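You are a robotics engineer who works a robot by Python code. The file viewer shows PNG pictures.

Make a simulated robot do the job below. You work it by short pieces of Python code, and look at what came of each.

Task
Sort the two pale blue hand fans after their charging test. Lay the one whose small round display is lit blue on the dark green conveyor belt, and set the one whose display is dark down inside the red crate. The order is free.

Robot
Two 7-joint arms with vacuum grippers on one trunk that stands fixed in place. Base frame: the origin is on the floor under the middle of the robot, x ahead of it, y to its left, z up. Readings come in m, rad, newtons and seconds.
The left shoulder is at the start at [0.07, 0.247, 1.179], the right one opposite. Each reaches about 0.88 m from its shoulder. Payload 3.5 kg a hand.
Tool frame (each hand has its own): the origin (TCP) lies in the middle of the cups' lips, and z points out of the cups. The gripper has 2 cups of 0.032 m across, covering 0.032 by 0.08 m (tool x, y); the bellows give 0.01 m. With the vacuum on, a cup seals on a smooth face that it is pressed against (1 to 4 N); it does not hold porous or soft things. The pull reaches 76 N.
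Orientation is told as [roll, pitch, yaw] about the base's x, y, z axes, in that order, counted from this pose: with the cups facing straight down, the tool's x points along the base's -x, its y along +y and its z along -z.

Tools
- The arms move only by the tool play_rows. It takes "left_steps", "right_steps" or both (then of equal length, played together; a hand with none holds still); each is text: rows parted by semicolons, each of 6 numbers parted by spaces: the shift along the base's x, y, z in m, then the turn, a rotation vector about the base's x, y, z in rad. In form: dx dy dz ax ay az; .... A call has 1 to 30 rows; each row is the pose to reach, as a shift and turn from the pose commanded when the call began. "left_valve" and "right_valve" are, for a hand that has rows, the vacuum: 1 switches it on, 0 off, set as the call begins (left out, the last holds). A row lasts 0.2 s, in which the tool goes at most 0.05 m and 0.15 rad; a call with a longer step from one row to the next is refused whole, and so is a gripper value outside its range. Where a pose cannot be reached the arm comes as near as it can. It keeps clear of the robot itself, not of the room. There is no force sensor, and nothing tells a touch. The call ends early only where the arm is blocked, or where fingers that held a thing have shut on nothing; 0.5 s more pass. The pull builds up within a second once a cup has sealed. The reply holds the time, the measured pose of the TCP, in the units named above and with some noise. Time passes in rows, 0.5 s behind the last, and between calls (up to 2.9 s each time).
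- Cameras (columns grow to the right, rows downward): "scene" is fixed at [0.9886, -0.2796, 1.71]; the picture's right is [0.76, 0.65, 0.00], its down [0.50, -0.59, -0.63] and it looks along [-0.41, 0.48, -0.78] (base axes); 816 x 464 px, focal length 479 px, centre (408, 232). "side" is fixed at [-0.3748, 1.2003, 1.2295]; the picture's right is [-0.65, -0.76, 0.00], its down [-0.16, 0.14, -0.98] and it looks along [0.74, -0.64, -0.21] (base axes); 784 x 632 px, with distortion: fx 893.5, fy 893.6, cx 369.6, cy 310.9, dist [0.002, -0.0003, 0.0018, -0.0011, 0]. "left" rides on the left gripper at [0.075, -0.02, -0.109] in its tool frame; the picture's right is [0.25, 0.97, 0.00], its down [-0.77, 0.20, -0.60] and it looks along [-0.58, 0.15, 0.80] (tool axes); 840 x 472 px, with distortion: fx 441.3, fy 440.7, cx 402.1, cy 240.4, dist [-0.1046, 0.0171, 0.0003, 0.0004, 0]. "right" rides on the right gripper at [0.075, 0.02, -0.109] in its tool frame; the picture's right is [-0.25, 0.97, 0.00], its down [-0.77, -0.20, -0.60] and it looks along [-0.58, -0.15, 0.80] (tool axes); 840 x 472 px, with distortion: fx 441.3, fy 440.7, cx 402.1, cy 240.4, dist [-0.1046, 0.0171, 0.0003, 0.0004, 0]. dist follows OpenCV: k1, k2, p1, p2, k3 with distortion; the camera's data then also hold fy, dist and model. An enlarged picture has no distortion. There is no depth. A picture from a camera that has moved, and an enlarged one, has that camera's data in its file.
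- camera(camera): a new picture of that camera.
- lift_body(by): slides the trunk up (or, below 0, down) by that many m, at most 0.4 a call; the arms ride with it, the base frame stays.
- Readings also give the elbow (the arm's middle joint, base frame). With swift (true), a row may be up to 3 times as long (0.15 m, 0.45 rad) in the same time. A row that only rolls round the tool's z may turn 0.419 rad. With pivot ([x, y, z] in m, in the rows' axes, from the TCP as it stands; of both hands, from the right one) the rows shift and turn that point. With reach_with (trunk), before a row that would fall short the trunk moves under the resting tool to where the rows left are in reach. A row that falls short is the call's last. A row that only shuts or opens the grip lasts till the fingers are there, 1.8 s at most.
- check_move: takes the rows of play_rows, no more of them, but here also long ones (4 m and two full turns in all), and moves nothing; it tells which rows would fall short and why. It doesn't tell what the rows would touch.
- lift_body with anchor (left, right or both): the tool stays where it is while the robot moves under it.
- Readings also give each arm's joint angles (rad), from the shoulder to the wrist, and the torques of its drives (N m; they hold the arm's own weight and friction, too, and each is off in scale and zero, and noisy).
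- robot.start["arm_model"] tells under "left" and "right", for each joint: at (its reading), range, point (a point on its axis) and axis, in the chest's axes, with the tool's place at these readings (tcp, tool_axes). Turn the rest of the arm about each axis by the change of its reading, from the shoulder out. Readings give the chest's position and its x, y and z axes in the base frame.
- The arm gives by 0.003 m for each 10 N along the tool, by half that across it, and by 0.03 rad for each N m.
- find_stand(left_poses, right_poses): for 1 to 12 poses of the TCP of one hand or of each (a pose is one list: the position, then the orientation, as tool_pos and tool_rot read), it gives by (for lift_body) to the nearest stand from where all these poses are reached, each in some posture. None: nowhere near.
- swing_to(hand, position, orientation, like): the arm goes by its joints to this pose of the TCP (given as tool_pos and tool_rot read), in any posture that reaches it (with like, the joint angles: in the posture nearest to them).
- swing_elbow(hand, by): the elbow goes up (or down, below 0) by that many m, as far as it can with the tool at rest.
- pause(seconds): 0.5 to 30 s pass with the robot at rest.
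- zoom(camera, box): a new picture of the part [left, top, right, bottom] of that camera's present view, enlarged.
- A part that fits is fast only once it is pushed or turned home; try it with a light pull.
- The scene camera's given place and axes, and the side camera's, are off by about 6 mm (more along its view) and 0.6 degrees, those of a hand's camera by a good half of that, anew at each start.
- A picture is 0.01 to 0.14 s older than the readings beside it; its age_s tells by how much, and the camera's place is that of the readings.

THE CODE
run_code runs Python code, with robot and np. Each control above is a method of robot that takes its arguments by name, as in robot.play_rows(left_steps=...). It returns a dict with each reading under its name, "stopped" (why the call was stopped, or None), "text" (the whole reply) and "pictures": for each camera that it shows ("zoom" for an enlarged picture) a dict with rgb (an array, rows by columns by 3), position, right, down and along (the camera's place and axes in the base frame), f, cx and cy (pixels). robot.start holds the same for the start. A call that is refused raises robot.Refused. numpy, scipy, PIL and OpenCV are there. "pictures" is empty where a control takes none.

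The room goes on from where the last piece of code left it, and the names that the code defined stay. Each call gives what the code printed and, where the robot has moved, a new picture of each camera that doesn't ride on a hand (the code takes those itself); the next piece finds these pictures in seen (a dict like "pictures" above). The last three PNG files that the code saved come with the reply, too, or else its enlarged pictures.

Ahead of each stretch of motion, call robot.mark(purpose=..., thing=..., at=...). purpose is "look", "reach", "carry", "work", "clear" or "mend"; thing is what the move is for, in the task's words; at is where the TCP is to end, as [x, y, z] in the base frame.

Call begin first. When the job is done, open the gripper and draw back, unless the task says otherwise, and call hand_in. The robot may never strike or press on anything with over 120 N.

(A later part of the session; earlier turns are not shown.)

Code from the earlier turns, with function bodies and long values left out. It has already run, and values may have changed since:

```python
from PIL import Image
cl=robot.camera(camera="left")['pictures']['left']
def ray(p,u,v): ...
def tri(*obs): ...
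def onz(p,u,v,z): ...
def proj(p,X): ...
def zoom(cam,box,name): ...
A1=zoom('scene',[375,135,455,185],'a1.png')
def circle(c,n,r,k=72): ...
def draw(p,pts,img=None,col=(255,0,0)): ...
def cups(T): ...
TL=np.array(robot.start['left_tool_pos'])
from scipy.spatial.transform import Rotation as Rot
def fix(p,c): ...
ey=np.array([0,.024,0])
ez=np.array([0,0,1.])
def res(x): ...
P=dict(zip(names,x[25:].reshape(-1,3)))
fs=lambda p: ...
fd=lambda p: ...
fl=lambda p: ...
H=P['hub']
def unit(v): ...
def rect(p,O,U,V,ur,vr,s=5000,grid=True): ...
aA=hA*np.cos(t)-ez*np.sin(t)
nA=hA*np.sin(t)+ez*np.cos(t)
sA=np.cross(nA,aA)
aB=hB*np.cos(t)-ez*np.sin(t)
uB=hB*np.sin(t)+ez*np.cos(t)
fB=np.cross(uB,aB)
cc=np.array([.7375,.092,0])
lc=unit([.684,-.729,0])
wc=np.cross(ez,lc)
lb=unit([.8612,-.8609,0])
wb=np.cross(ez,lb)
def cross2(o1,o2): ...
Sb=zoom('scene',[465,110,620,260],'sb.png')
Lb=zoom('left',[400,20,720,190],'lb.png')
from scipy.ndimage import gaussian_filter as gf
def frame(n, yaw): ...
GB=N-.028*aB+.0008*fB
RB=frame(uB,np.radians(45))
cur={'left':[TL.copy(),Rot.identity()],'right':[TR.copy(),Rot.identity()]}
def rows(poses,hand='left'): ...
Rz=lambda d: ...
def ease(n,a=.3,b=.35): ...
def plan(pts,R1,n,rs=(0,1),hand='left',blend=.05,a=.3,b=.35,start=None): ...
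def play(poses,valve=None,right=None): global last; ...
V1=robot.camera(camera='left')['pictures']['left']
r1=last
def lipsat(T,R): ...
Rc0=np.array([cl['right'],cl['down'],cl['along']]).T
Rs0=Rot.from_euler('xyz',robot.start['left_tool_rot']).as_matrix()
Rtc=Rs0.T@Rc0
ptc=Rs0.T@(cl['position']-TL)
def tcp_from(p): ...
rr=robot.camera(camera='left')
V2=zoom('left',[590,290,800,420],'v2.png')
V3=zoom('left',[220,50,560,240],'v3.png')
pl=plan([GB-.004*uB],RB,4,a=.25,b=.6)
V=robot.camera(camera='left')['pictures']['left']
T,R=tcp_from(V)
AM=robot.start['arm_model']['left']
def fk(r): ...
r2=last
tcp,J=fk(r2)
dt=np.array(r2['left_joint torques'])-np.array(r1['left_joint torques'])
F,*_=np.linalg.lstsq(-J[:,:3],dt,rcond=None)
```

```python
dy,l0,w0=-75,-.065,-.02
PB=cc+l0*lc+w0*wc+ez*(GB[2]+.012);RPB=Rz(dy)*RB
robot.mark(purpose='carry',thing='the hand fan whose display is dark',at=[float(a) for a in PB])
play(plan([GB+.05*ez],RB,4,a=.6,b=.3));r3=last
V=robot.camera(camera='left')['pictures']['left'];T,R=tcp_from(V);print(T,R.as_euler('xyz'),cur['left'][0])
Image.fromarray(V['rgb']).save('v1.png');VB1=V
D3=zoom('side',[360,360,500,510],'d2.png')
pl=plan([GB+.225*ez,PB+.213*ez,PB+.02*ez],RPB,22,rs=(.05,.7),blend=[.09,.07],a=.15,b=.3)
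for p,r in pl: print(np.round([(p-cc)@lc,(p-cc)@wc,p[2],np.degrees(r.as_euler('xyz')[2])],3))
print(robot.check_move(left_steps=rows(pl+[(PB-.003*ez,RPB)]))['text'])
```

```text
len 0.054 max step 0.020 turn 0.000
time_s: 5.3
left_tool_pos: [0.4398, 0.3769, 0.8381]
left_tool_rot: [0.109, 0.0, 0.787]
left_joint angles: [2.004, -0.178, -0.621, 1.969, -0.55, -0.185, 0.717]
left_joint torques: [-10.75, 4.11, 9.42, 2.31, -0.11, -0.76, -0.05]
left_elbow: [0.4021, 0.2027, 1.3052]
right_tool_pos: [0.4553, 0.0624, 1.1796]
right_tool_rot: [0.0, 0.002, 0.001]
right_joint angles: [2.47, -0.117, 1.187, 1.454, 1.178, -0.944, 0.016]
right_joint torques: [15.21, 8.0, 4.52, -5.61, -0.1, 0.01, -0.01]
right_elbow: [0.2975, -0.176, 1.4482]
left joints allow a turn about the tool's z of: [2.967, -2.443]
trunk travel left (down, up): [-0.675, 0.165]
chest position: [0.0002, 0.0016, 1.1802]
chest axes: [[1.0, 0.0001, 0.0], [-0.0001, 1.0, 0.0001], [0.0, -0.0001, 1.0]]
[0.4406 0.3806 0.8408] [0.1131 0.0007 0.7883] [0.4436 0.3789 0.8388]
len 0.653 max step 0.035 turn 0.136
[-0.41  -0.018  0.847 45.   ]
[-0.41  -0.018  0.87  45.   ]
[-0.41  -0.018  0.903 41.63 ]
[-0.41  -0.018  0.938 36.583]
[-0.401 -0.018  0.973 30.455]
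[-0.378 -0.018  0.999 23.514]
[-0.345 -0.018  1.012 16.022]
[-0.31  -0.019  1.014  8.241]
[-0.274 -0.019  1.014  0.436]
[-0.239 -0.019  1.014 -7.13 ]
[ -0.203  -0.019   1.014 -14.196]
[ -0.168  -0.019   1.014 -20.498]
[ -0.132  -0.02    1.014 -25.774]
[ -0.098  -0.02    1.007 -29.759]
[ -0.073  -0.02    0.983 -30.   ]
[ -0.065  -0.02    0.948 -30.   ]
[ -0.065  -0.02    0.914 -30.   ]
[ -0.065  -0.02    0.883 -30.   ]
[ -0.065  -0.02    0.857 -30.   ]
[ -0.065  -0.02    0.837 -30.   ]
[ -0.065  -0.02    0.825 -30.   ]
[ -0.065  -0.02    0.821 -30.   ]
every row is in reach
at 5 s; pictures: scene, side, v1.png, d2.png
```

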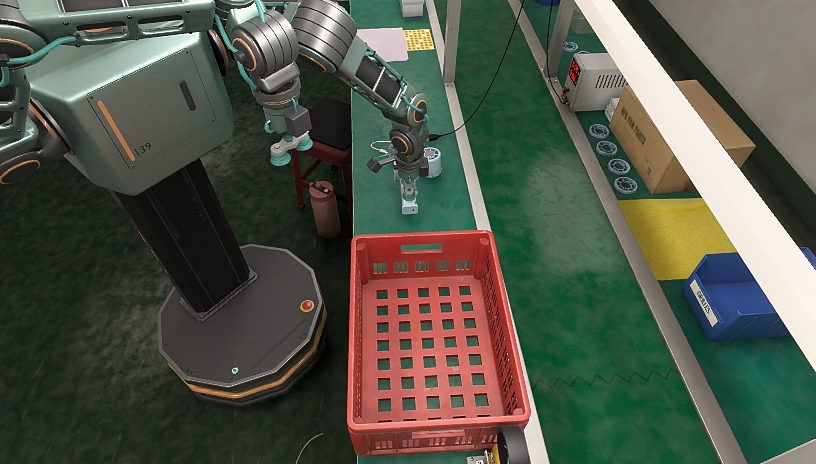

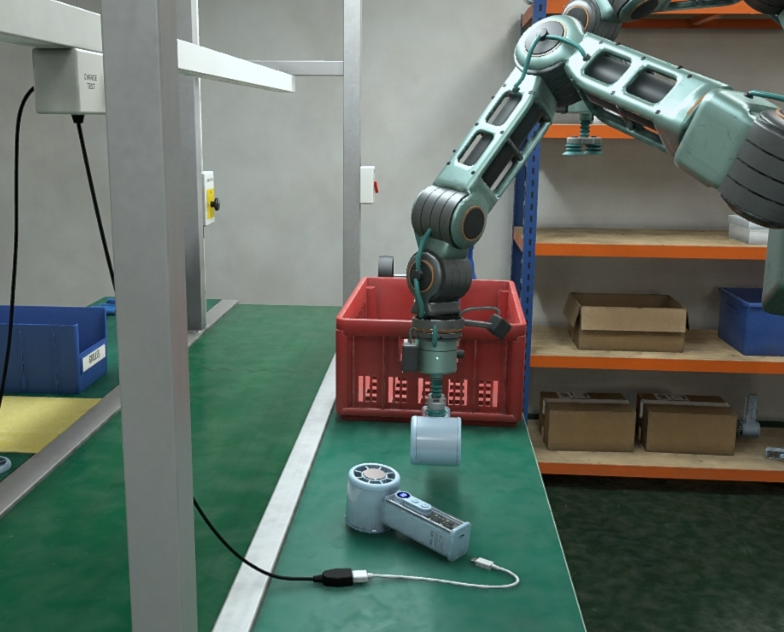

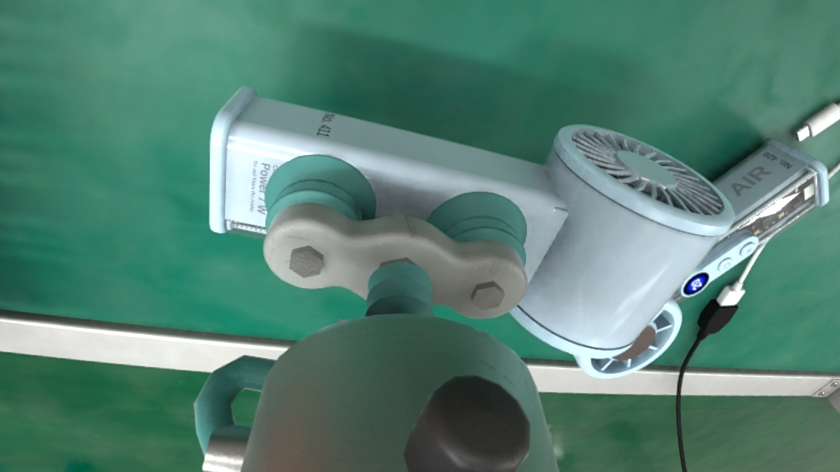

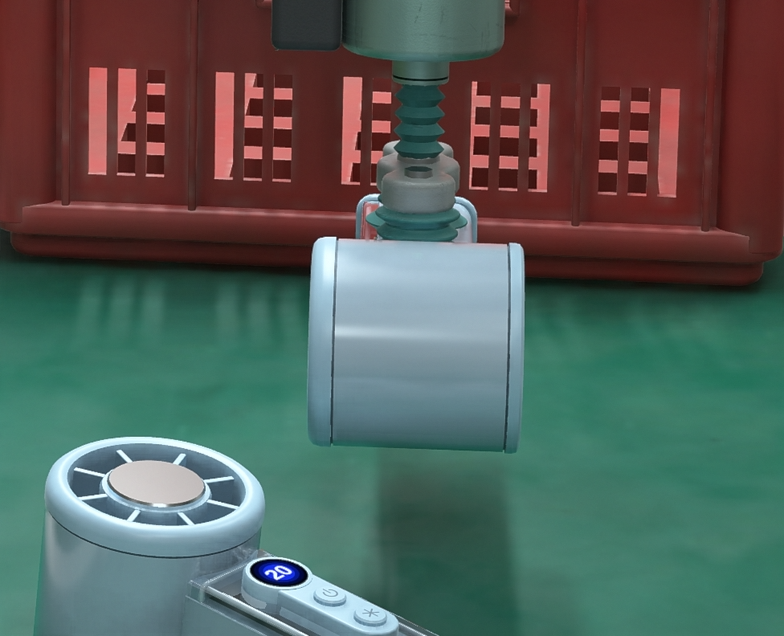

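```python
play(pl);r4=last
V=robot.camera(camera='left')['pictures']['left'];T,R=tcp_from(V);print(T,R.as_euler('xyz'),cur['left'][0],RPB.as_euler('xyz'))
Image.fromarray(V['rgb']).save('v1.png');VB2=V
S3=zoom('scene',[365,260,485,350],'s2.png')
```

```text
time_s: 11.2
left_tool_pos: [0.6771, 0.124, 0.8208]
left_tool_rot: [0.11, -0.001, -0.526]
left_joint angles: [1.77, -0.19, 0.22, 0.972, 0.384, -0.726, -0.565]
left_joint torques: [-18.42, 2.26, 0.0, 9.21, 0.14, -0.52, -0.01]
left_elbow: [0.4176, 0.1736, 1.2219]
right_tool_pos: [0.4555, 0.0625, 1.1795]
right_tool_rot: [0.0, 0.002, 0.001]
right_joint angles: [2.471, -0.117, 1.187, 1.452, 1.178, -0.946, 0.014]
right_joint torques: [15.75, 8.23, 4.43, -5.42, -0.14, -0.18, -0.12]
right_elbow: [0.2943, -0.175, 1.4483]
left joints allow a turn about the tool's z of: [0.698, -4.712]
trunk travel left (down, up): [-0.675, 0.165]
chest position: [0.0002, 0.0002, 1.1785]
chest axes: [[1.0, 0.0, -0.0002], [0.0, 1.0, 0.0], [0.0002, 0.0, 1.0]]
[0.6786 0.1249 0.8221] [ 0.1117 -0.0002 -0.5233] [0.6784 0.1257 0.8208] [ 0.1117 -0.     -0.5236]
at 11 s; pictures: scene, side, v1.png, s2.png
```

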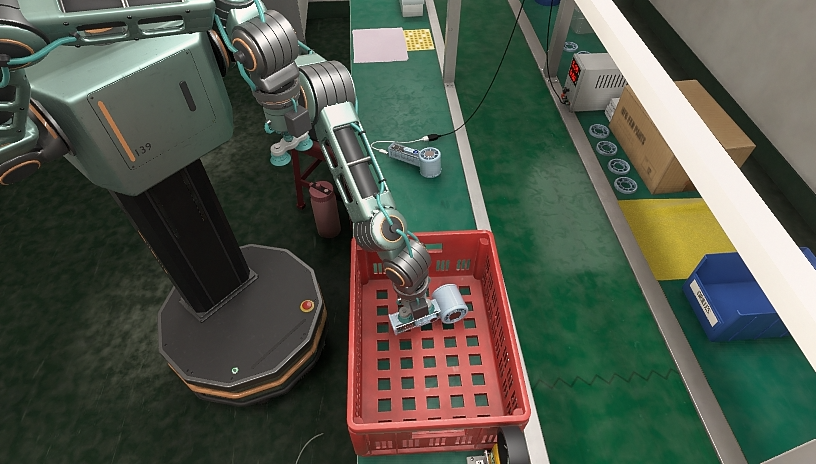

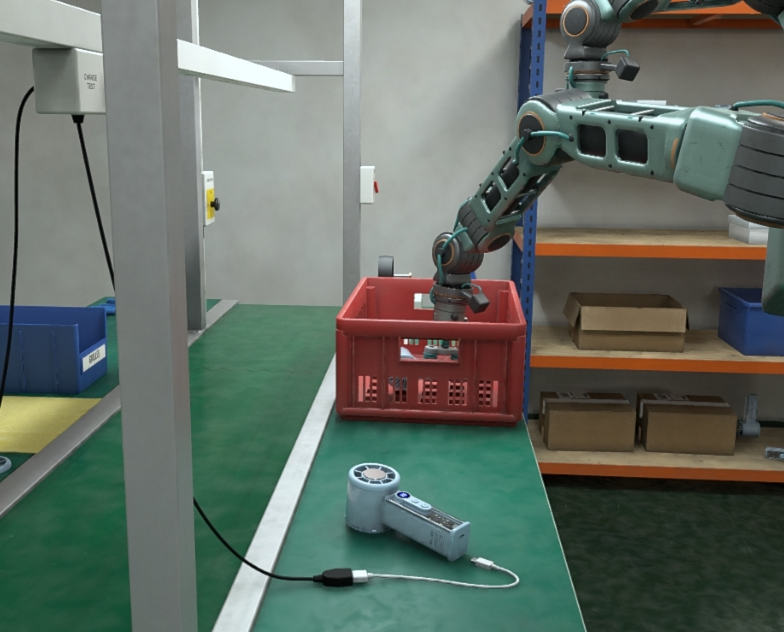

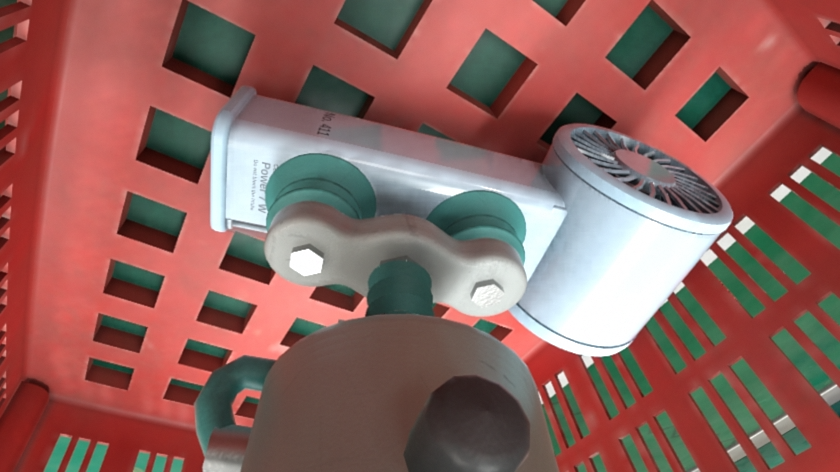

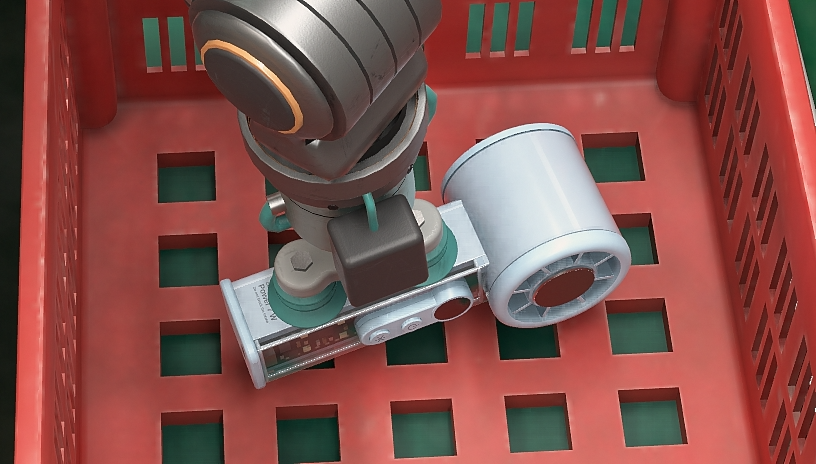

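```python
play(plan([PB-.0018*ez],RPB,4,a=.25,b=.7));r5=last
def force(ra,rb):
    tcp,J=fk(rb);dt=np.array(rb['left_joint torques'])-np.array(ra['left_joint torques'])
    return np.linalg.lstsq(-J[:,:3],dt,rcond=None)[0]
print('dF',force(r4,r5))
V=robot.camera(camera='left')['pictures']['left'];T,R=tcp_from(V);print(T,R.as_euler('xyz'),cur['left'][0])
Image.fromarray(V['rgb']).save('v1.png');VB3=V
S3=zoom('scene',[365,260,485,350],'s2.png')
```

```text
len 0.022 max step 0.008 turn 0.000
time_s: 12.2
left_tool_pos: [0.6771, 0.124, 0.8003]
left_tool_rot: [0.114, 0.001, -0.525]
left_joint angles: [1.719, -0.197, 0.204, 0.932, 0.379, -0.716, -0.564]
left_joint torques: [-21.94, 2.83, -0.1, 10.59, 0.15, -0.71, -0.03]
left_elbow: [0.4205, 0.1731, 1.2029]
right_tool_pos: [0.4548, 0.0623, 1.1798]
right_tool_rot: [0.0, 0.0, 0.001]
right_joint angles: [2.471, -0.119, 1.187, 1.452, 1.178, -0.946, 0.014]
right_joint torques: [14.8, 8.18, 4.1, -5.2, -0.06, -0.09, -0.01]
right_elbow: [0.2943, -0.175, 1.4483]
left joints allow a turn about the tool's z of: [0.349, -4.538]
trunk travel left (down, up): [-0.675, 0.165]
chest position: [0.0006, 0.0003, 1.1786]
chest axes: [[1.0, 0.0, 0.0004], [0.0, 1.0, 0.0002], [-0.0004, -0.0002, 1.0]]
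dF [-0.0963 -0.7782  5.7879]
[0.6775 0.1262 0.8032] [ 0.1183 -0.0009 -0.5234] [0.6784 0.1257 0.799 ]
at 12 s; pictures: scene, side, v1.png, s2.png
```

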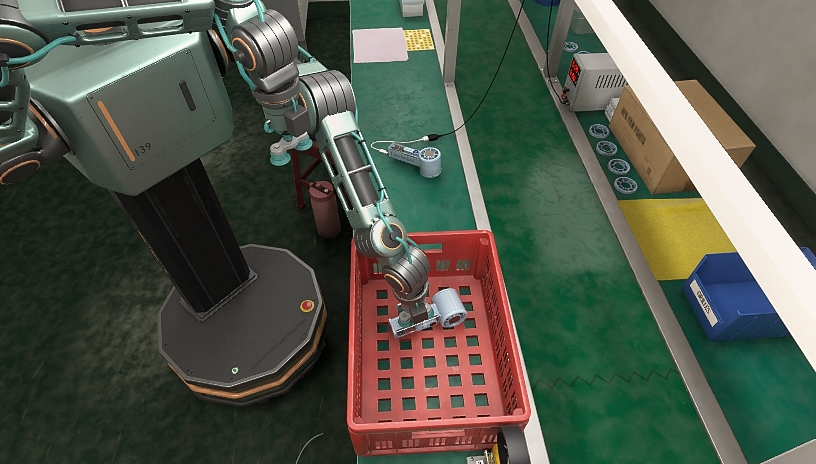

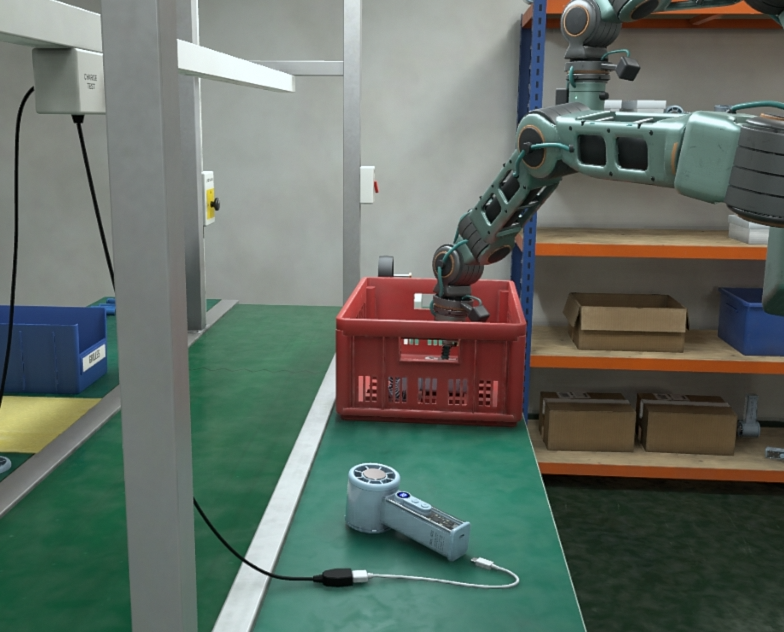

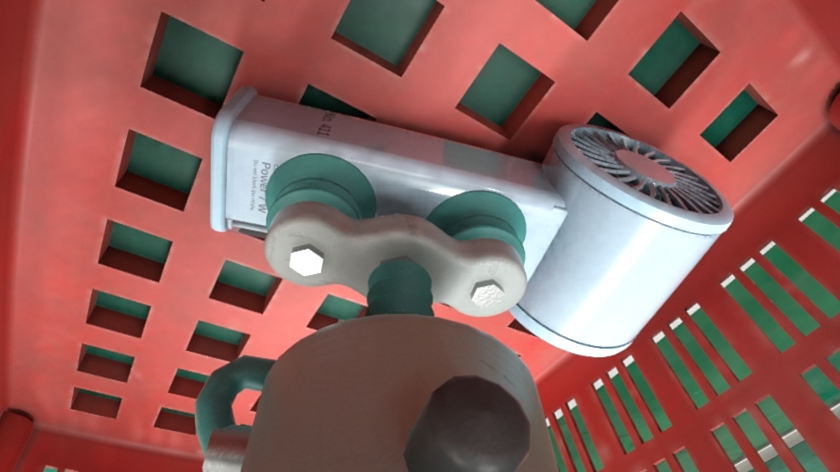

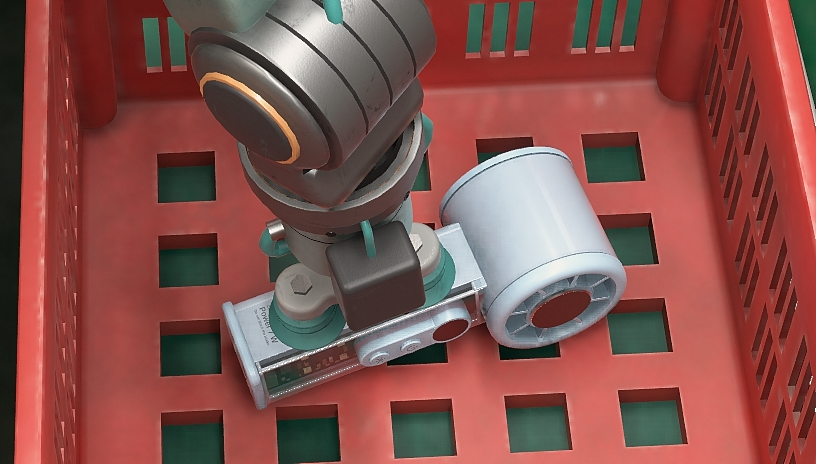

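```python
RA=frame(nA,np.radians(7.5));GA=H-RA.apply(ey);print(GA,RA.as_euler('xyz'))
RPA=Rz(-52.5)*RA
for wh in (.87,.885,.9,.915):
    HP=-.07*lb+wh*wb+ez*(H[2]-.006);PA=HP-RPA.apply(ey)
    path=[(PB+.17*ez,RPB),(GA+.15*nA,RA),(GA,RA),(GA+.06*ez,RA),(PA+.06*ez,RPA),(PA-.006*ez,RPA)]
    print(wh,PA,robot.check_move(left_steps=rows(path))['text'])
```

```text
[0.3895 0.5136 0.8155] [ 0.     -0.1152  0.1309]
0.87 [0.5486 0.6478 0.8095] every row is in reach
0.885 [0.5592 0.6584 0.8095] every row is in reach
0.9 [0.5698 0.669  0.8095] every row is in reach
0.915 [0.5804 0.6796 0.8095] every row is in reach
at 12 s; pictures: scene, side
```

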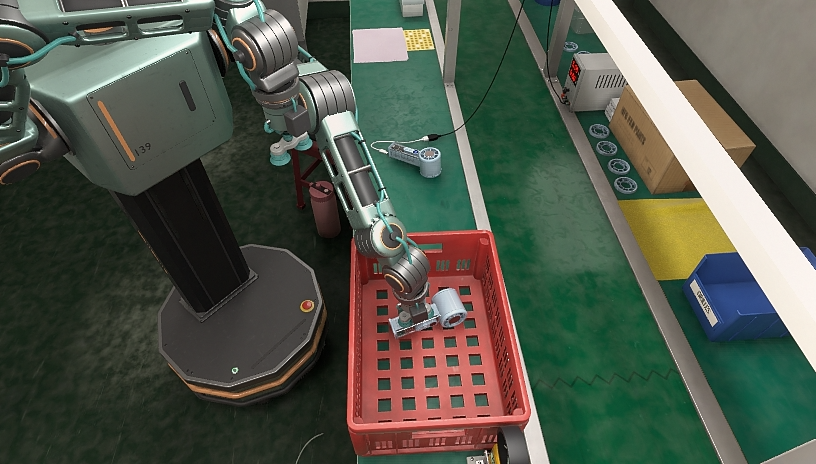

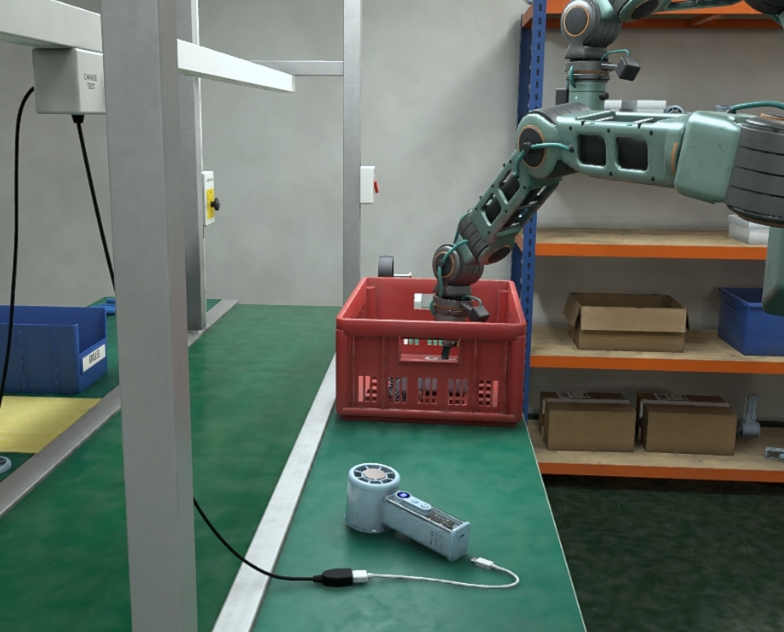

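```python
up=PB+.175*ez
full=plan([up,GA+(.975-GA[2])/nA[2]*nA,GA+.015*nA],RA,23,rs=(.2,.8),blend=[.06,.11],a=.15,b=.3)
for p,r in full: print(np.round([(p-cc)@lc,(p-cc)@wc,p[2],np.degrees(r.as_euler('xyz')[2])],3))
ck=robot.check_move(left_steps=rows(full))['text'];print(ck)
assert 'every row' in ck
robot.mark(purpose='clear',thing='the hand fan whose display is dark',at=[float(a) for a in PB+.02*ez])
p0=cur['left'][0].copy()
play([(p0,RPB),(p0+.0005*ez,RPB),(p0+.001*ez,RPB),(p0+.002*ez,RPB),(PB+.008*ez,RPB),(PB+.02*ez,RPB)],valve=0);r6=last
F=force(r5,r6);print('dF',F)
V=robot.camera(camera='left')['pictures']['left'];Image.fromarray(V['rgb']).save('v0.png')
if F[2]<-60:
    robot.mark(purpose='reach',thing='the hand fan whose display is lit blue',at=[float(a) for a in GA])
    play(plan([up,GA+(.975-GA[2])/nA[2]*nA,GA+.015*nA],RA,22,rs=(.18,.8),blend=[.06,.11],a=.15,b=.3));r7=last
    V=robot.camera(camera='left')['pictures']['left'];T,R=tcp_from(V);print(T,R.as_euler('xyz'),cur['left'][0]);VA0=V
    Image.fromarray(V['rgb']).save('v1.png')
    S4=zoom('scene',[375,105,475,185],'s2.png');D4=zoom('side',[325,410,455,530],'d2.png')
```

```text
len 0.748 max step 0.039 turn 0.072
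[ -0.065  -0.02    0.808 -30.   ]
[ -0.065  -0.02    0.832 -30.   ]
[ -0.065  -0.02    0.867 -30.   ]
[ -0.065  -0.02    0.906 -30.   ]
[ -0.07   -0.02    0.944 -30.   ]
[ -0.096  -0.017   0.971 -28.225]
[ -0.134  -0.014   0.976 -25.593]
[ -0.173  -0.011   0.976 -22.397]
[ -0.212  -0.008   0.976 -18.777]
[ -0.251  -0.005   0.975 -14.877]
[ -0.29   -0.002   0.975 -10.838]
[-0.328  0.001  0.975 -6.807]
[-0.367  0.004  0.975 -2.929]
[-0.406  0.008  0.975  0.645]
[-0.445  0.011  0.975  3.765]
[-0.483  0.014  0.971  6.28 ]
[-0.518  0.019  0.956  7.5  ]
[-0.54   0.023  0.928  7.5  ]
[-0.549  0.027  0.896  7.5  ]
[-0.549  0.03   0.868  7.5  ]
[-0.548  0.032  0.848  7.5  ]
[-0.547  0.033  0.835  7.5  ]
[-0.547  0.033  0.83   7.5  ]
every row is in reach
time_s: 14.2
left_tool_pos: [0.6764, 0.1253, 0.8208]
left_tool_rot: [0.114, 0.0, -0.524]
left_joint angles: [1.772, -0.192, 0.216, 0.976, 0.382, -0.723, -0.56]
left_joint torques: [23.2, 0.38, 3.39, -7.2, 0.17, -0.52, -0.04]
left_elbow: [0.4185, 0.1707, 1.22]
right_tool_pos: [0.4553, 0.0626, 1.1795]
right_tool_rot: [0.0, 0.0, 0.001]
right_joint angles: [2.471, -0.119, 1.187, 1.452, 1.178, -0.946, 0.014]
right_joint torques: [15.77, 8.64, 4.19, -5.67, -0.1, -0.09, -0.16]
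right_elbow: [0.2943, -0.175, 1.4483]
left joints allow a turn about the tool's z of: [0.698, -4.712]
trunk travel left (down, up): [-0.675, 0.165]
chest position: [0.0008, -0.0009, 1.1796]
chest axes: [[1.0, 0.0, 0.0], [0.0, 1.0, 0.0], [0.0, 0.0, 1.0]]
dF [  5.6119   6.7249 -77.4155]
len 0.727 max step 0.039 turn 0.073
time_s: 19.0
left_tool_pos: [0.3853, 0.5142, 0.8287]
left_tool_rot: [-0.001, -0.117, 0.133]
left_joint angles: [2.428, 0.908, -0.236, 1.993, 0.361, -0.024, -0.759]
left_joint torques: [11.91, -12.09, 6.13, -3.02, -0.3, -0.33, -0.07]
left_elbow: [0.2315, 0.5339, 1.32]
right_tool_pos: [0.4554, 0.0629, 1.1795]
right_tool_rot: [0.0, 0.0, 0.001]
right_joint angles: [2.471, -0.117, 1.187, 1.454, 1.178, -0.944, 0.016]
right_joint torques: [15.69, 7.91, 4.14, -5.4, -0.01, -0.15, -0.17]
right_elbow: [0.2982, -0.1725, 1.4471]
left joints allow a turn about the tool's z of: [2.443, -3.84]
trunk travel left (down, up): [-0.675, 0.165]
chest position: [-0.0008, 0.0006, 1.1797]
chest axes: [[1.0, 0.0001, -0.0001], [-0.0001, 1.0, -0.0003], [0.0001, 0.0003, 1.0]]
[0.3878 0.5149 0.831 ] [-0.0008 -0.1168  0.1343] [0.3878 0.5134 0.8304]
at 19 s; pictures: scene, side, v1.png, s2.png, d2.png
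```

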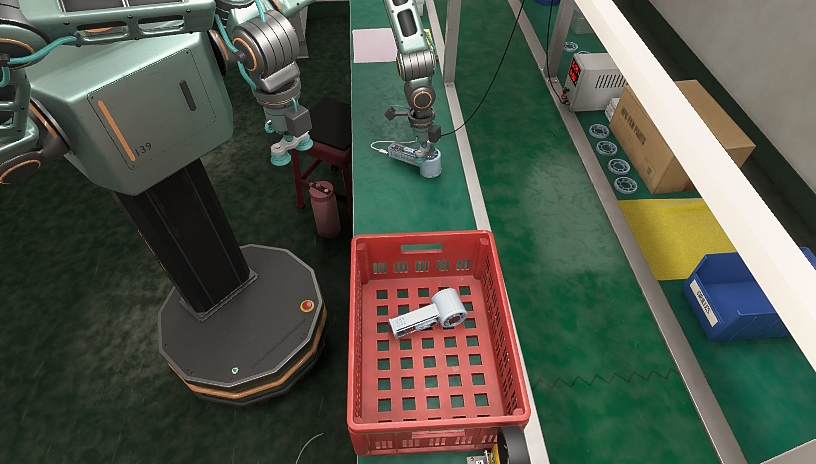

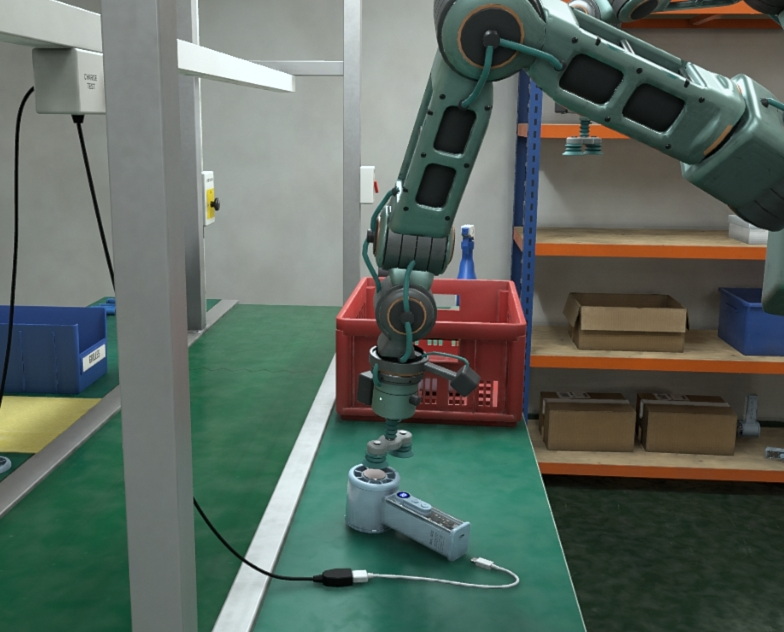

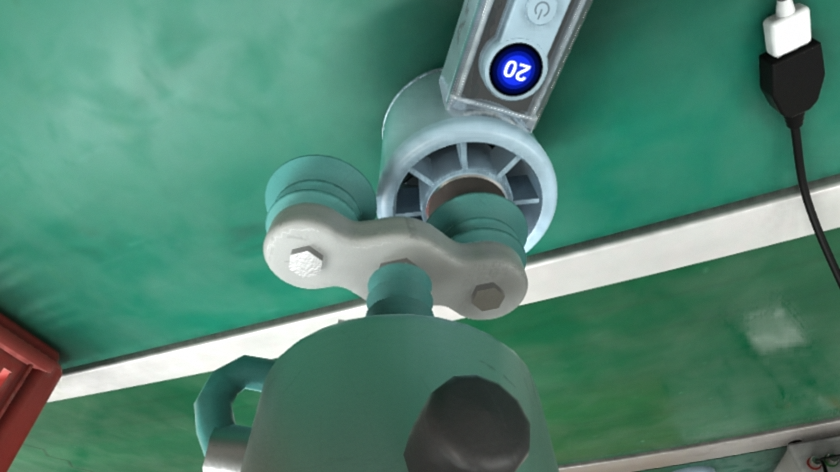

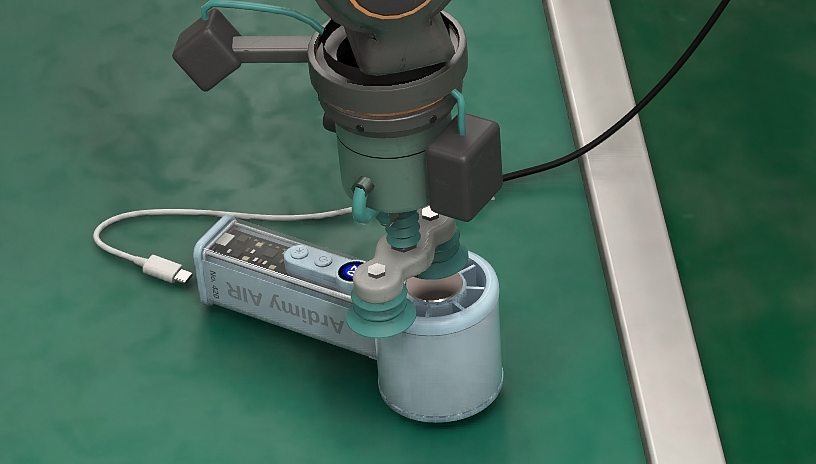

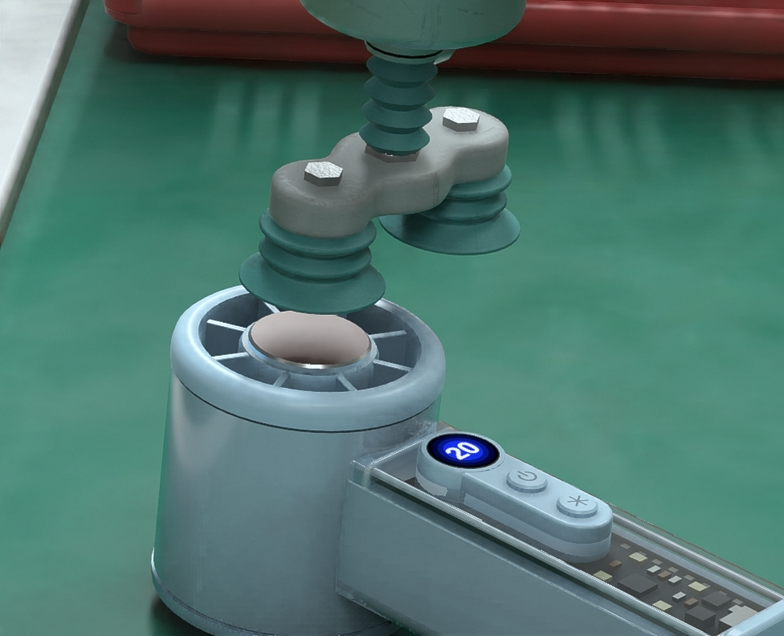

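```python
bm,e=tri((fs(S4),376.5,269),(fd(D4),460.5,116.5));bp,e2=tri((fs(S4),430,210.5),(fd(D4),323,169.5))
print(bm,e,bp,e2,np.linalg.norm(bp-bm))
Tn=bm-.0271*nA+RA.apply(ey);cup=Tn+RA.apply(ey)
H2=tri((fs(A1),542,174),(fd(D4),310,337.5))
print(Tn,cur['left'][0],H2,H)
print('cup-hub in a,s,n',np.array([aA,sA,nA])@(cup-H2[0]),np.array([aA,sA,nA])@(bp-.0271*nA-H2[0]))
V5=zoom('left',[350,90,590,270],'v5.png');T,R=tcp_from(V5)
c0=T+R.apply(ey)-.015*R.apply(ez)
Image.fromarray(draw(fl(V5),circle(c0,nA,.014,300)+lipsat(T,R))).save('v5.png')
Image.fromarray(draw(fd(D4),circle(cup-.015*nA,nA,.014,300)+lipsat(Tn,RA))).save('d2.png')
Image.fromarray(draw(fs(S4),circle(cup-.015*nA,nA,.014,300)+lipsat(Tn,RA))).save('s2.png')
```

```text
[0.3877 0.4907 0.8563] [4.310322890069589e-06, 4.3103228902822075e-06] [0.3811 0.5384 0.8566] [1.078226358957591e-05, 1.0782263589656998e-05] 0.04818866435139588
[0.3877 0.5149 0.8294] [0.3878 0.5134 0.8304] (array([0.386 , 0.5376, 0.8152]), [1.6781315312578514e-05, 1.6781315312629424e-05]) [0.3864 0.5374 0.8155]
cup-hub in a,s,n [-0.0004 -0.0012  0.0142] [-0.0001 -0.0014  0.0146]
at 19 s; pictures: v5.png, d2.png, s2.png
```

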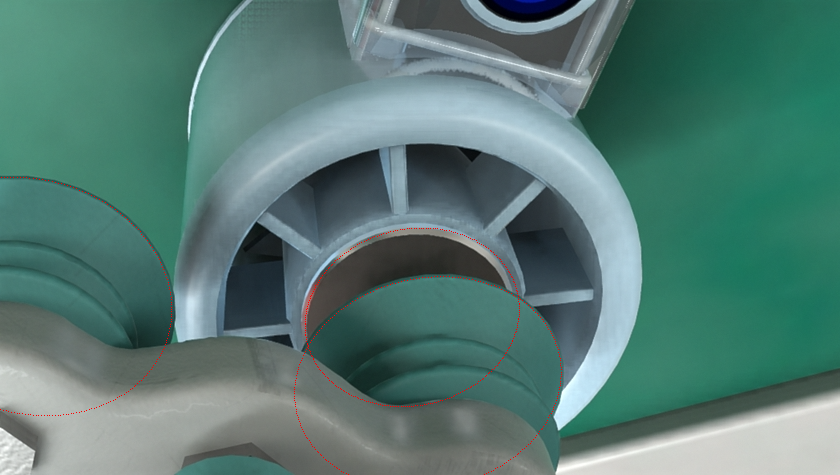

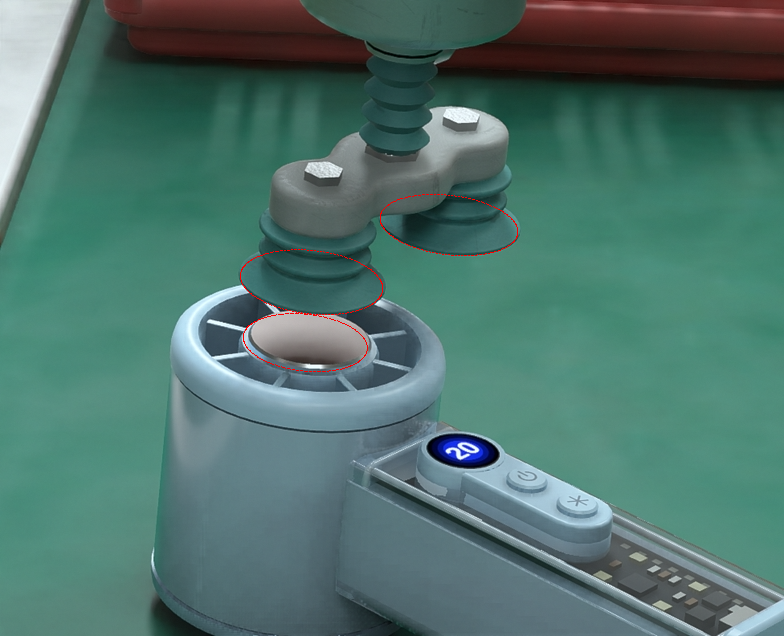

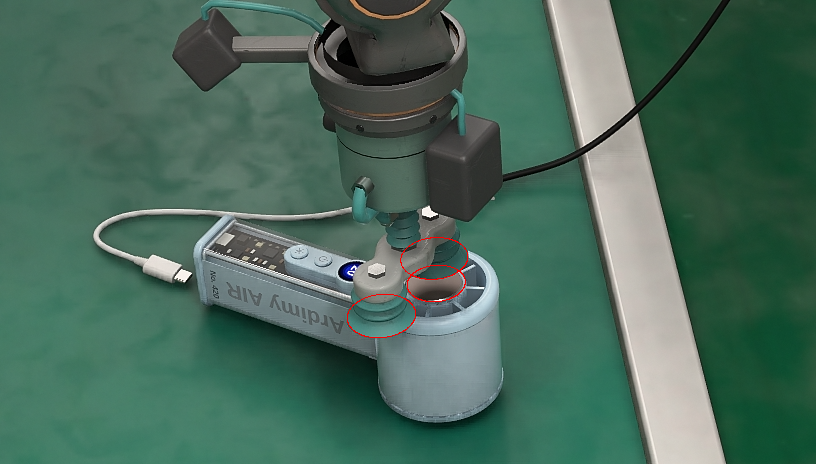

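```python
GA2=cur['left'][0]-.0147*nA+.0007*sA
play(plan([GA2-.003*nA],RA,4,a=.25,b=.7),valve=1);r8=last
print('dF',force(r7,r8))
V=robot.camera(camera='left')['pictures']['left'];T,R=tcp_from(V);print(T,R.as_euler('xyz'),cur['left'][0]);VA1=V
Image.fromarray(V['rgb']).save('v1.png')
S5=zoom('scene',[375,105,475,185],'s2.png');D5=zoom('side',[325,410,455,530],'d2.png')
```

```text
len 0.018 max step 0.007 turn 0.000
time_s: 20.1
left_tool_pos: [0.3879, 0.512, 0.8162]
left_tool_rot: [0.022, -0.116, 0.135]
left_joint angles: [2.351, 0.901, -0.192, 1.974, 0.358, 0.012, -0.742]
left_joint torques: [-0.66, -3.68, 1.07, -2.41, 0.08, -0.56, -0.06]
left_elbow: [0.247, 0.5307, 1.3111]
right_tool_pos: [0.4543, 0.063, 1.1797]
right_tool_rot: [0.001, 0.0, 0.001]
right_joint angles: [2.47, -0.117, 1.187, 1.454, 1.178, -0.942, 0.016]
right_joint torques: [15.04, 8.45, 3.79, -5.26, -0.15, -0.17, -0.07]
right_elbow: [0.2982, -0.1725, 1.4471]
left joints allow a turn about the tool's z of: [2.443, -4.014]
trunk travel left (down, up): [-0.675, 0.165]
chest position: [0.0004, -0.0013, 1.1801]
chest axes: [[1.0, 0.0, 0.0005], [0.0, 1.0, 0.0011], [-0.0005, -0.0011, 1.0]]
dF [-4.8461 -2.9937 46.4547]
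[0.3886 0.5132 0.8162] [ 0.0255 -0.1152  0.1353] [0.3899 0.513  0.8128]
at 20 s; pictures: scene, side, v1.png, s2.png, d2.png
```

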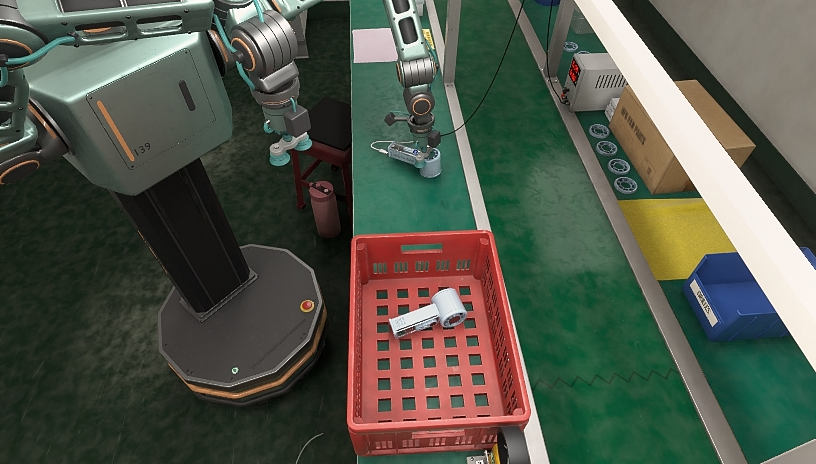

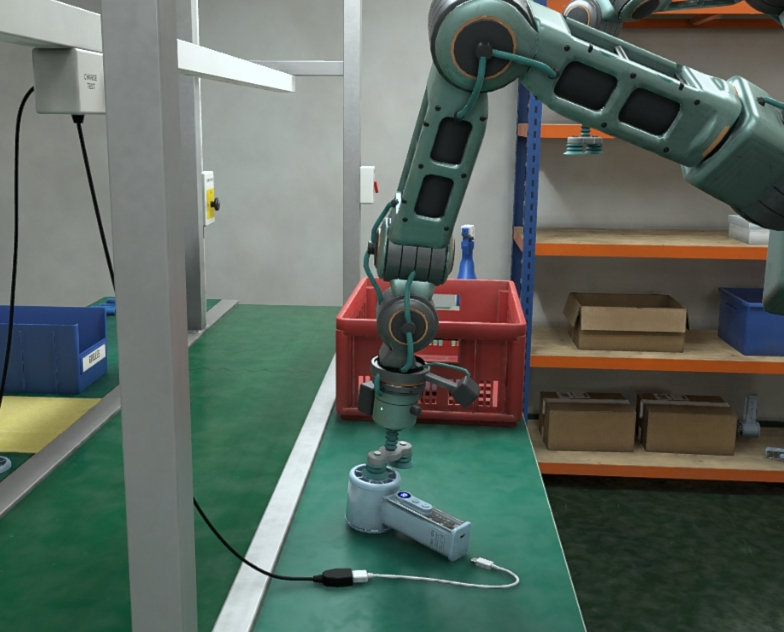

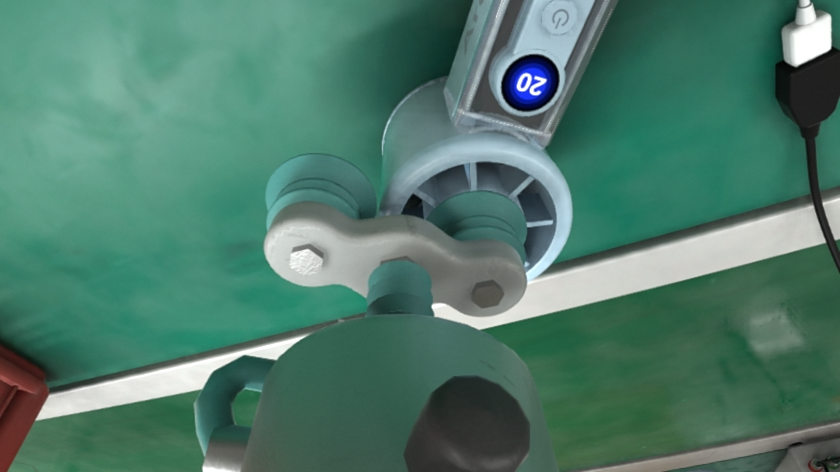

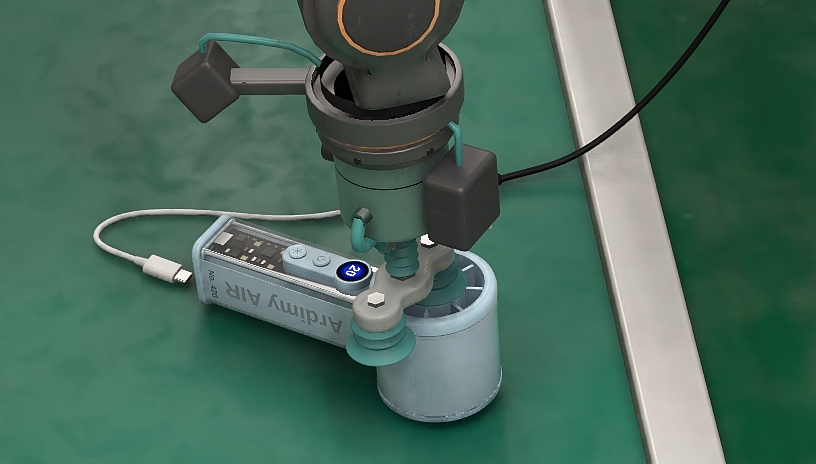

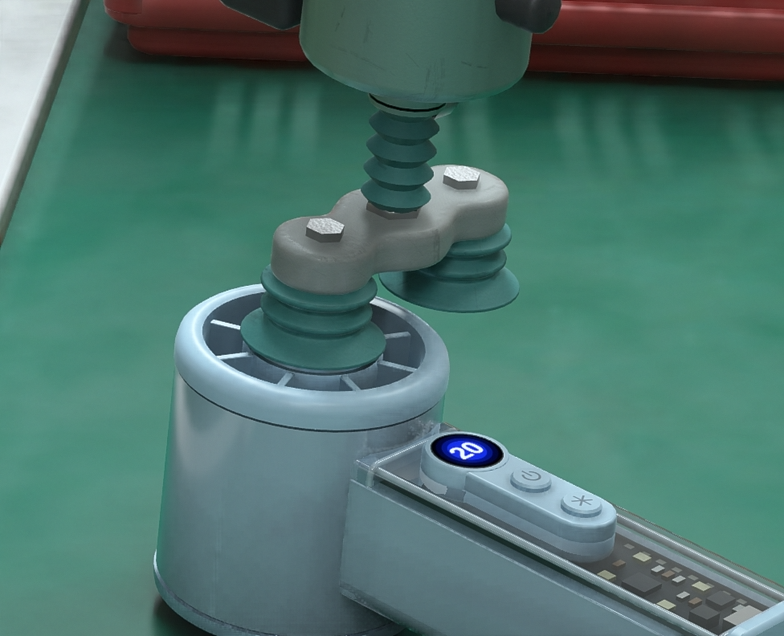

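```python
HP=-.06*lb+.895*wb+ez*(H[2]-.006);PA=HP-RPA.apply(ey)
robot.mark(purpose='carry',thing='the hand fan whose display is lit blue',at=[float(a) for a in PA])
play(plan([GA2+.028*ez],RA,4,a=.6,b=.3));r9=last
print('dF',force(r7,r9))
V=robot.camera(camera='left')['pictures']['left'];T,R=tcp_from(V);print(T,R.as_euler('xyz'),cur['left'][0]);VA2=V
Image.fromarray(V['rgb']).save('v1.png')
S6=zoom('scene',[375,105,475,185],'s2.png');D6=zoom('side',[325,410,495,570],'d2.png')
```

```text
len 0.031 max step 0.011 turn 0.000
time_s: 21.3
left_tool_pos: [0.3875, 0.5115, 0.8432]
left_tool_rot: [0.006, -0.117, 0.133]
left_joint angles: [2.475, 0.892, -0.246, 2.011, 0.386, -0.037, -0.749]
left_joint torques: [1.87, -5.08, 2.14, -2.6, -0.25, -0.67, -0.13]
left_elbow: [0.2282, 0.5287, 1.3313]
right_tool_pos: [0.4541, 0.0625, 1.1806]
right_tool_rot: [0.0, 0.002, 0.001]
right_joint angles: [2.471, -0.117, 1.187, 1.454, 1.178, -0.944, 0.014]
right_joint torques: [15.76, 8.68, 4.81, -5.45, -0.13, -0.13, -0.21]
right_elbow: [0.2949, -0.1779, 1.4465]
left joints allow a turn about the tool's z of: [2.443, -3.84]
trunk travel left (down, up): [-0.675, 0.165]
chest position: [0.0013, -0.0006, 1.1804]
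chest axes: [[1.0, 0.0, -0.0003], [0.0, 1.0, -0.0001], [0.0003, 0.0001, 1.0]]
dF [-5.3585 -2.2519 37.5402]
[0.3889 0.5131 0.8443] [ 0.0089 -0.1189  0.1326] [0.3895 0.5129 0.8437]
at 21 s; pictures: scene, side, v1.png, s2.png, d2.png
```

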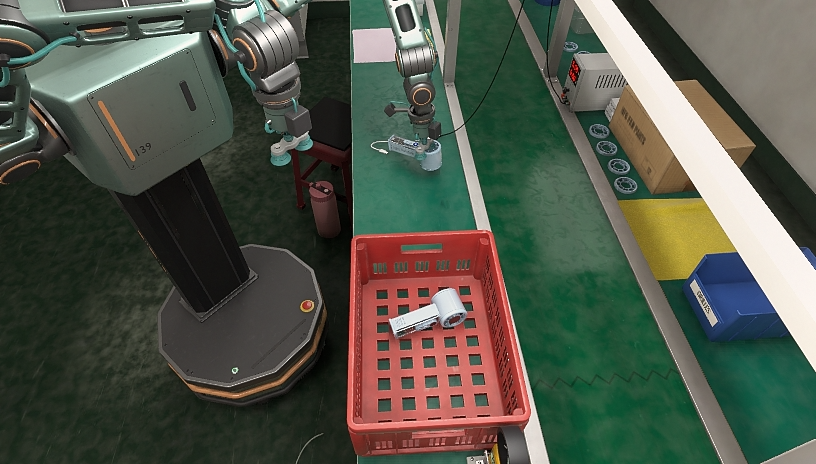

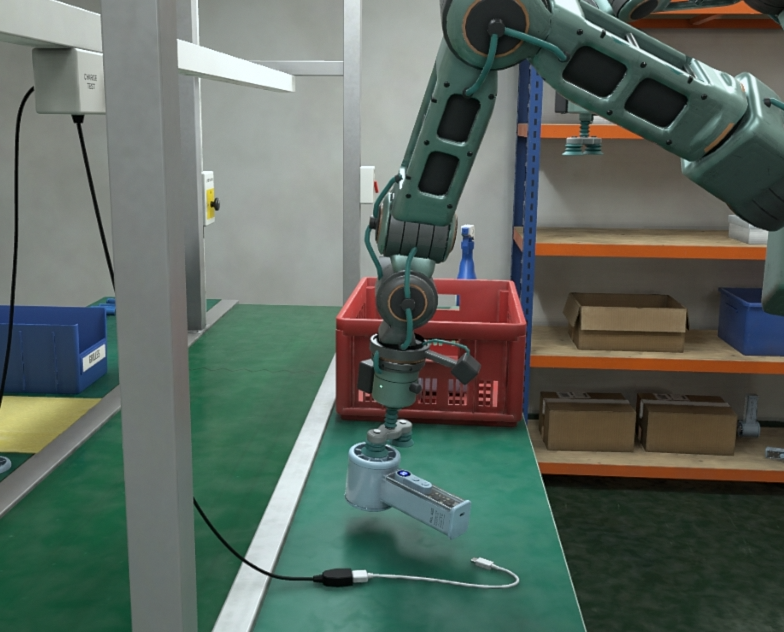

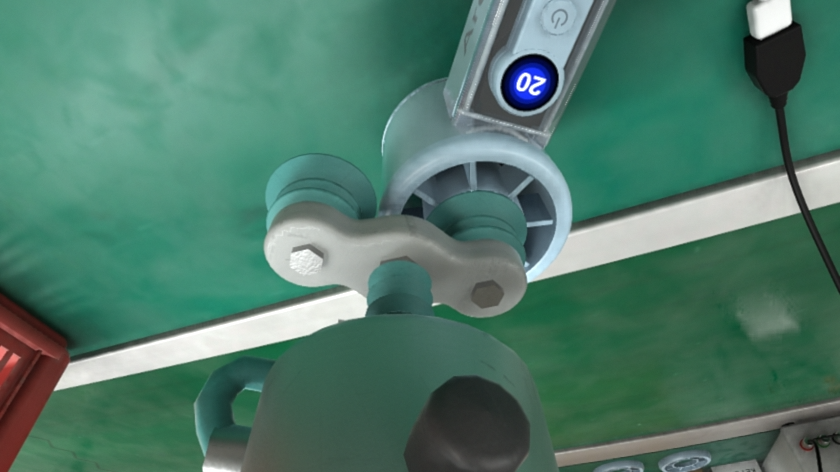

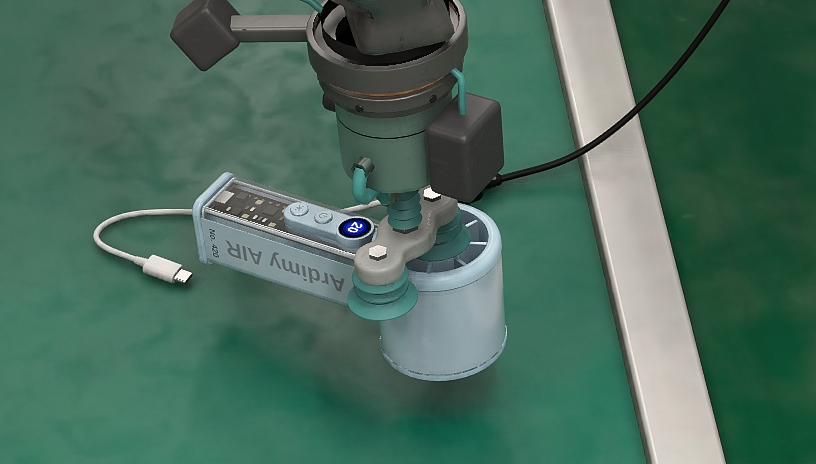

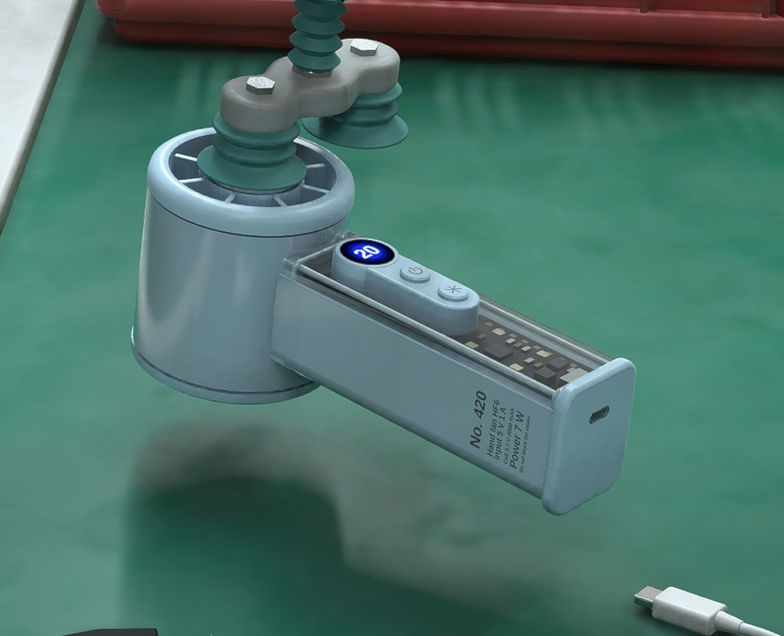

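```python
Vb=zoom('left',[530,200,840,400],'vb.png')
for o2,nm in (((.60,.70),'a'),((.56,.72),'b')):
  for pair in ((fs(Sb),fl(Vb)),(fl(Lb),fl(Vb))):
    sc=[]
    for z in np.arange(.734,.760,.001):
        o=np.array([*o2,z]);ims=[rect(q,o,lb,wb,(-.05,.05),(-.045,.045),2000,False).astype(float)[...,1] for q in pair]
        ims=[gf(i,2)-gf(i,14) for i in ims];sc.append((round(np.corrcoef(ims[0].ravel(),ims[1].ravel())[0,1],3),round(z,3)))
    print(nm,[(float(a),float(b)) for a,b in sorted(sc)[::-1][:3]])
lead=np.array([[.31,.665,.757],[.3547,.7298,.7758],[.3865,.7769,.8454],[.4119,.8097,.9715],[.4213,.8385,1.0791]])
lead=np.concatenate([np.linspace(a,b,20) for a,b in zip(lead[:-1],lead[1:])])
plA=plan([GA2+.06*ez,PA+.06*ez,PA+.008*ez],RPA,15,rs=(.15,.85),blend=[.035,.04],a=.25,b=.4)
for p,r in plA:
    Q=r*RA.inv();tip=p+Q.apply(H-GA+.133*aA-.03*nA);camp=p+r.apply([-.11,-.03,.13])
    print(p,round(np.linalg.norm(lead-tip,axis=1).min(),3),round(np.linalg.norm(lead-camp,axis=1).min(),3))
print(robot.check_move(left_steps=rows(plA+[(PA-.005*ez,RPA)]))['text'])
```

```text
a [(0.1, 0.752), (0.099, 0.753), (0.087, 0.76)]
a [(0.025, 0.754), (0.025, 0.753), (0.023, 0.755)]
b [(0.24, 0.752), (0.239, 0.753), (0.214, 0.751)]
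b [(0.178, 0.734), (0.167, 0.735), (0.136, 0.736)]
len 0.292 max step 0.025 turn 0.141
[0.3896 0.513  0.849 ] 0.161 0.29
[0.3928 0.5155 0.8632] 0.162 0.299
[0.4071 0.5268 0.874 ] 0.153 0.298
[0.4268 0.5424 0.8745] 0.129 0.284
[0.4467 0.5582 0.8738] 0.106 0.268
[0.4667 0.574  0.8731] 0.091 0.249
[0.4866 0.5898 0.8724] 0.085 0.212
[0.5066 0.6056 0.8717] 0.077 0.177
[0.5265 0.6214 0.8711] 0.075 0.144
[0.5462 0.637  0.8702] 0.088 0.118
[0.5633 0.6504 0.8623] 0.107 0.103
[0.5717 0.6571 0.8457] 0.12 0.098
[0.5733 0.6584 0.8304] 0.128 0.097
[0.5733 0.6584 0.8207] 0.132 0.096
[0.5733 0.6584 0.8175] 0.133 0.096
every row is in reach
at 21 s; pictures: scene, side, vb.png
```

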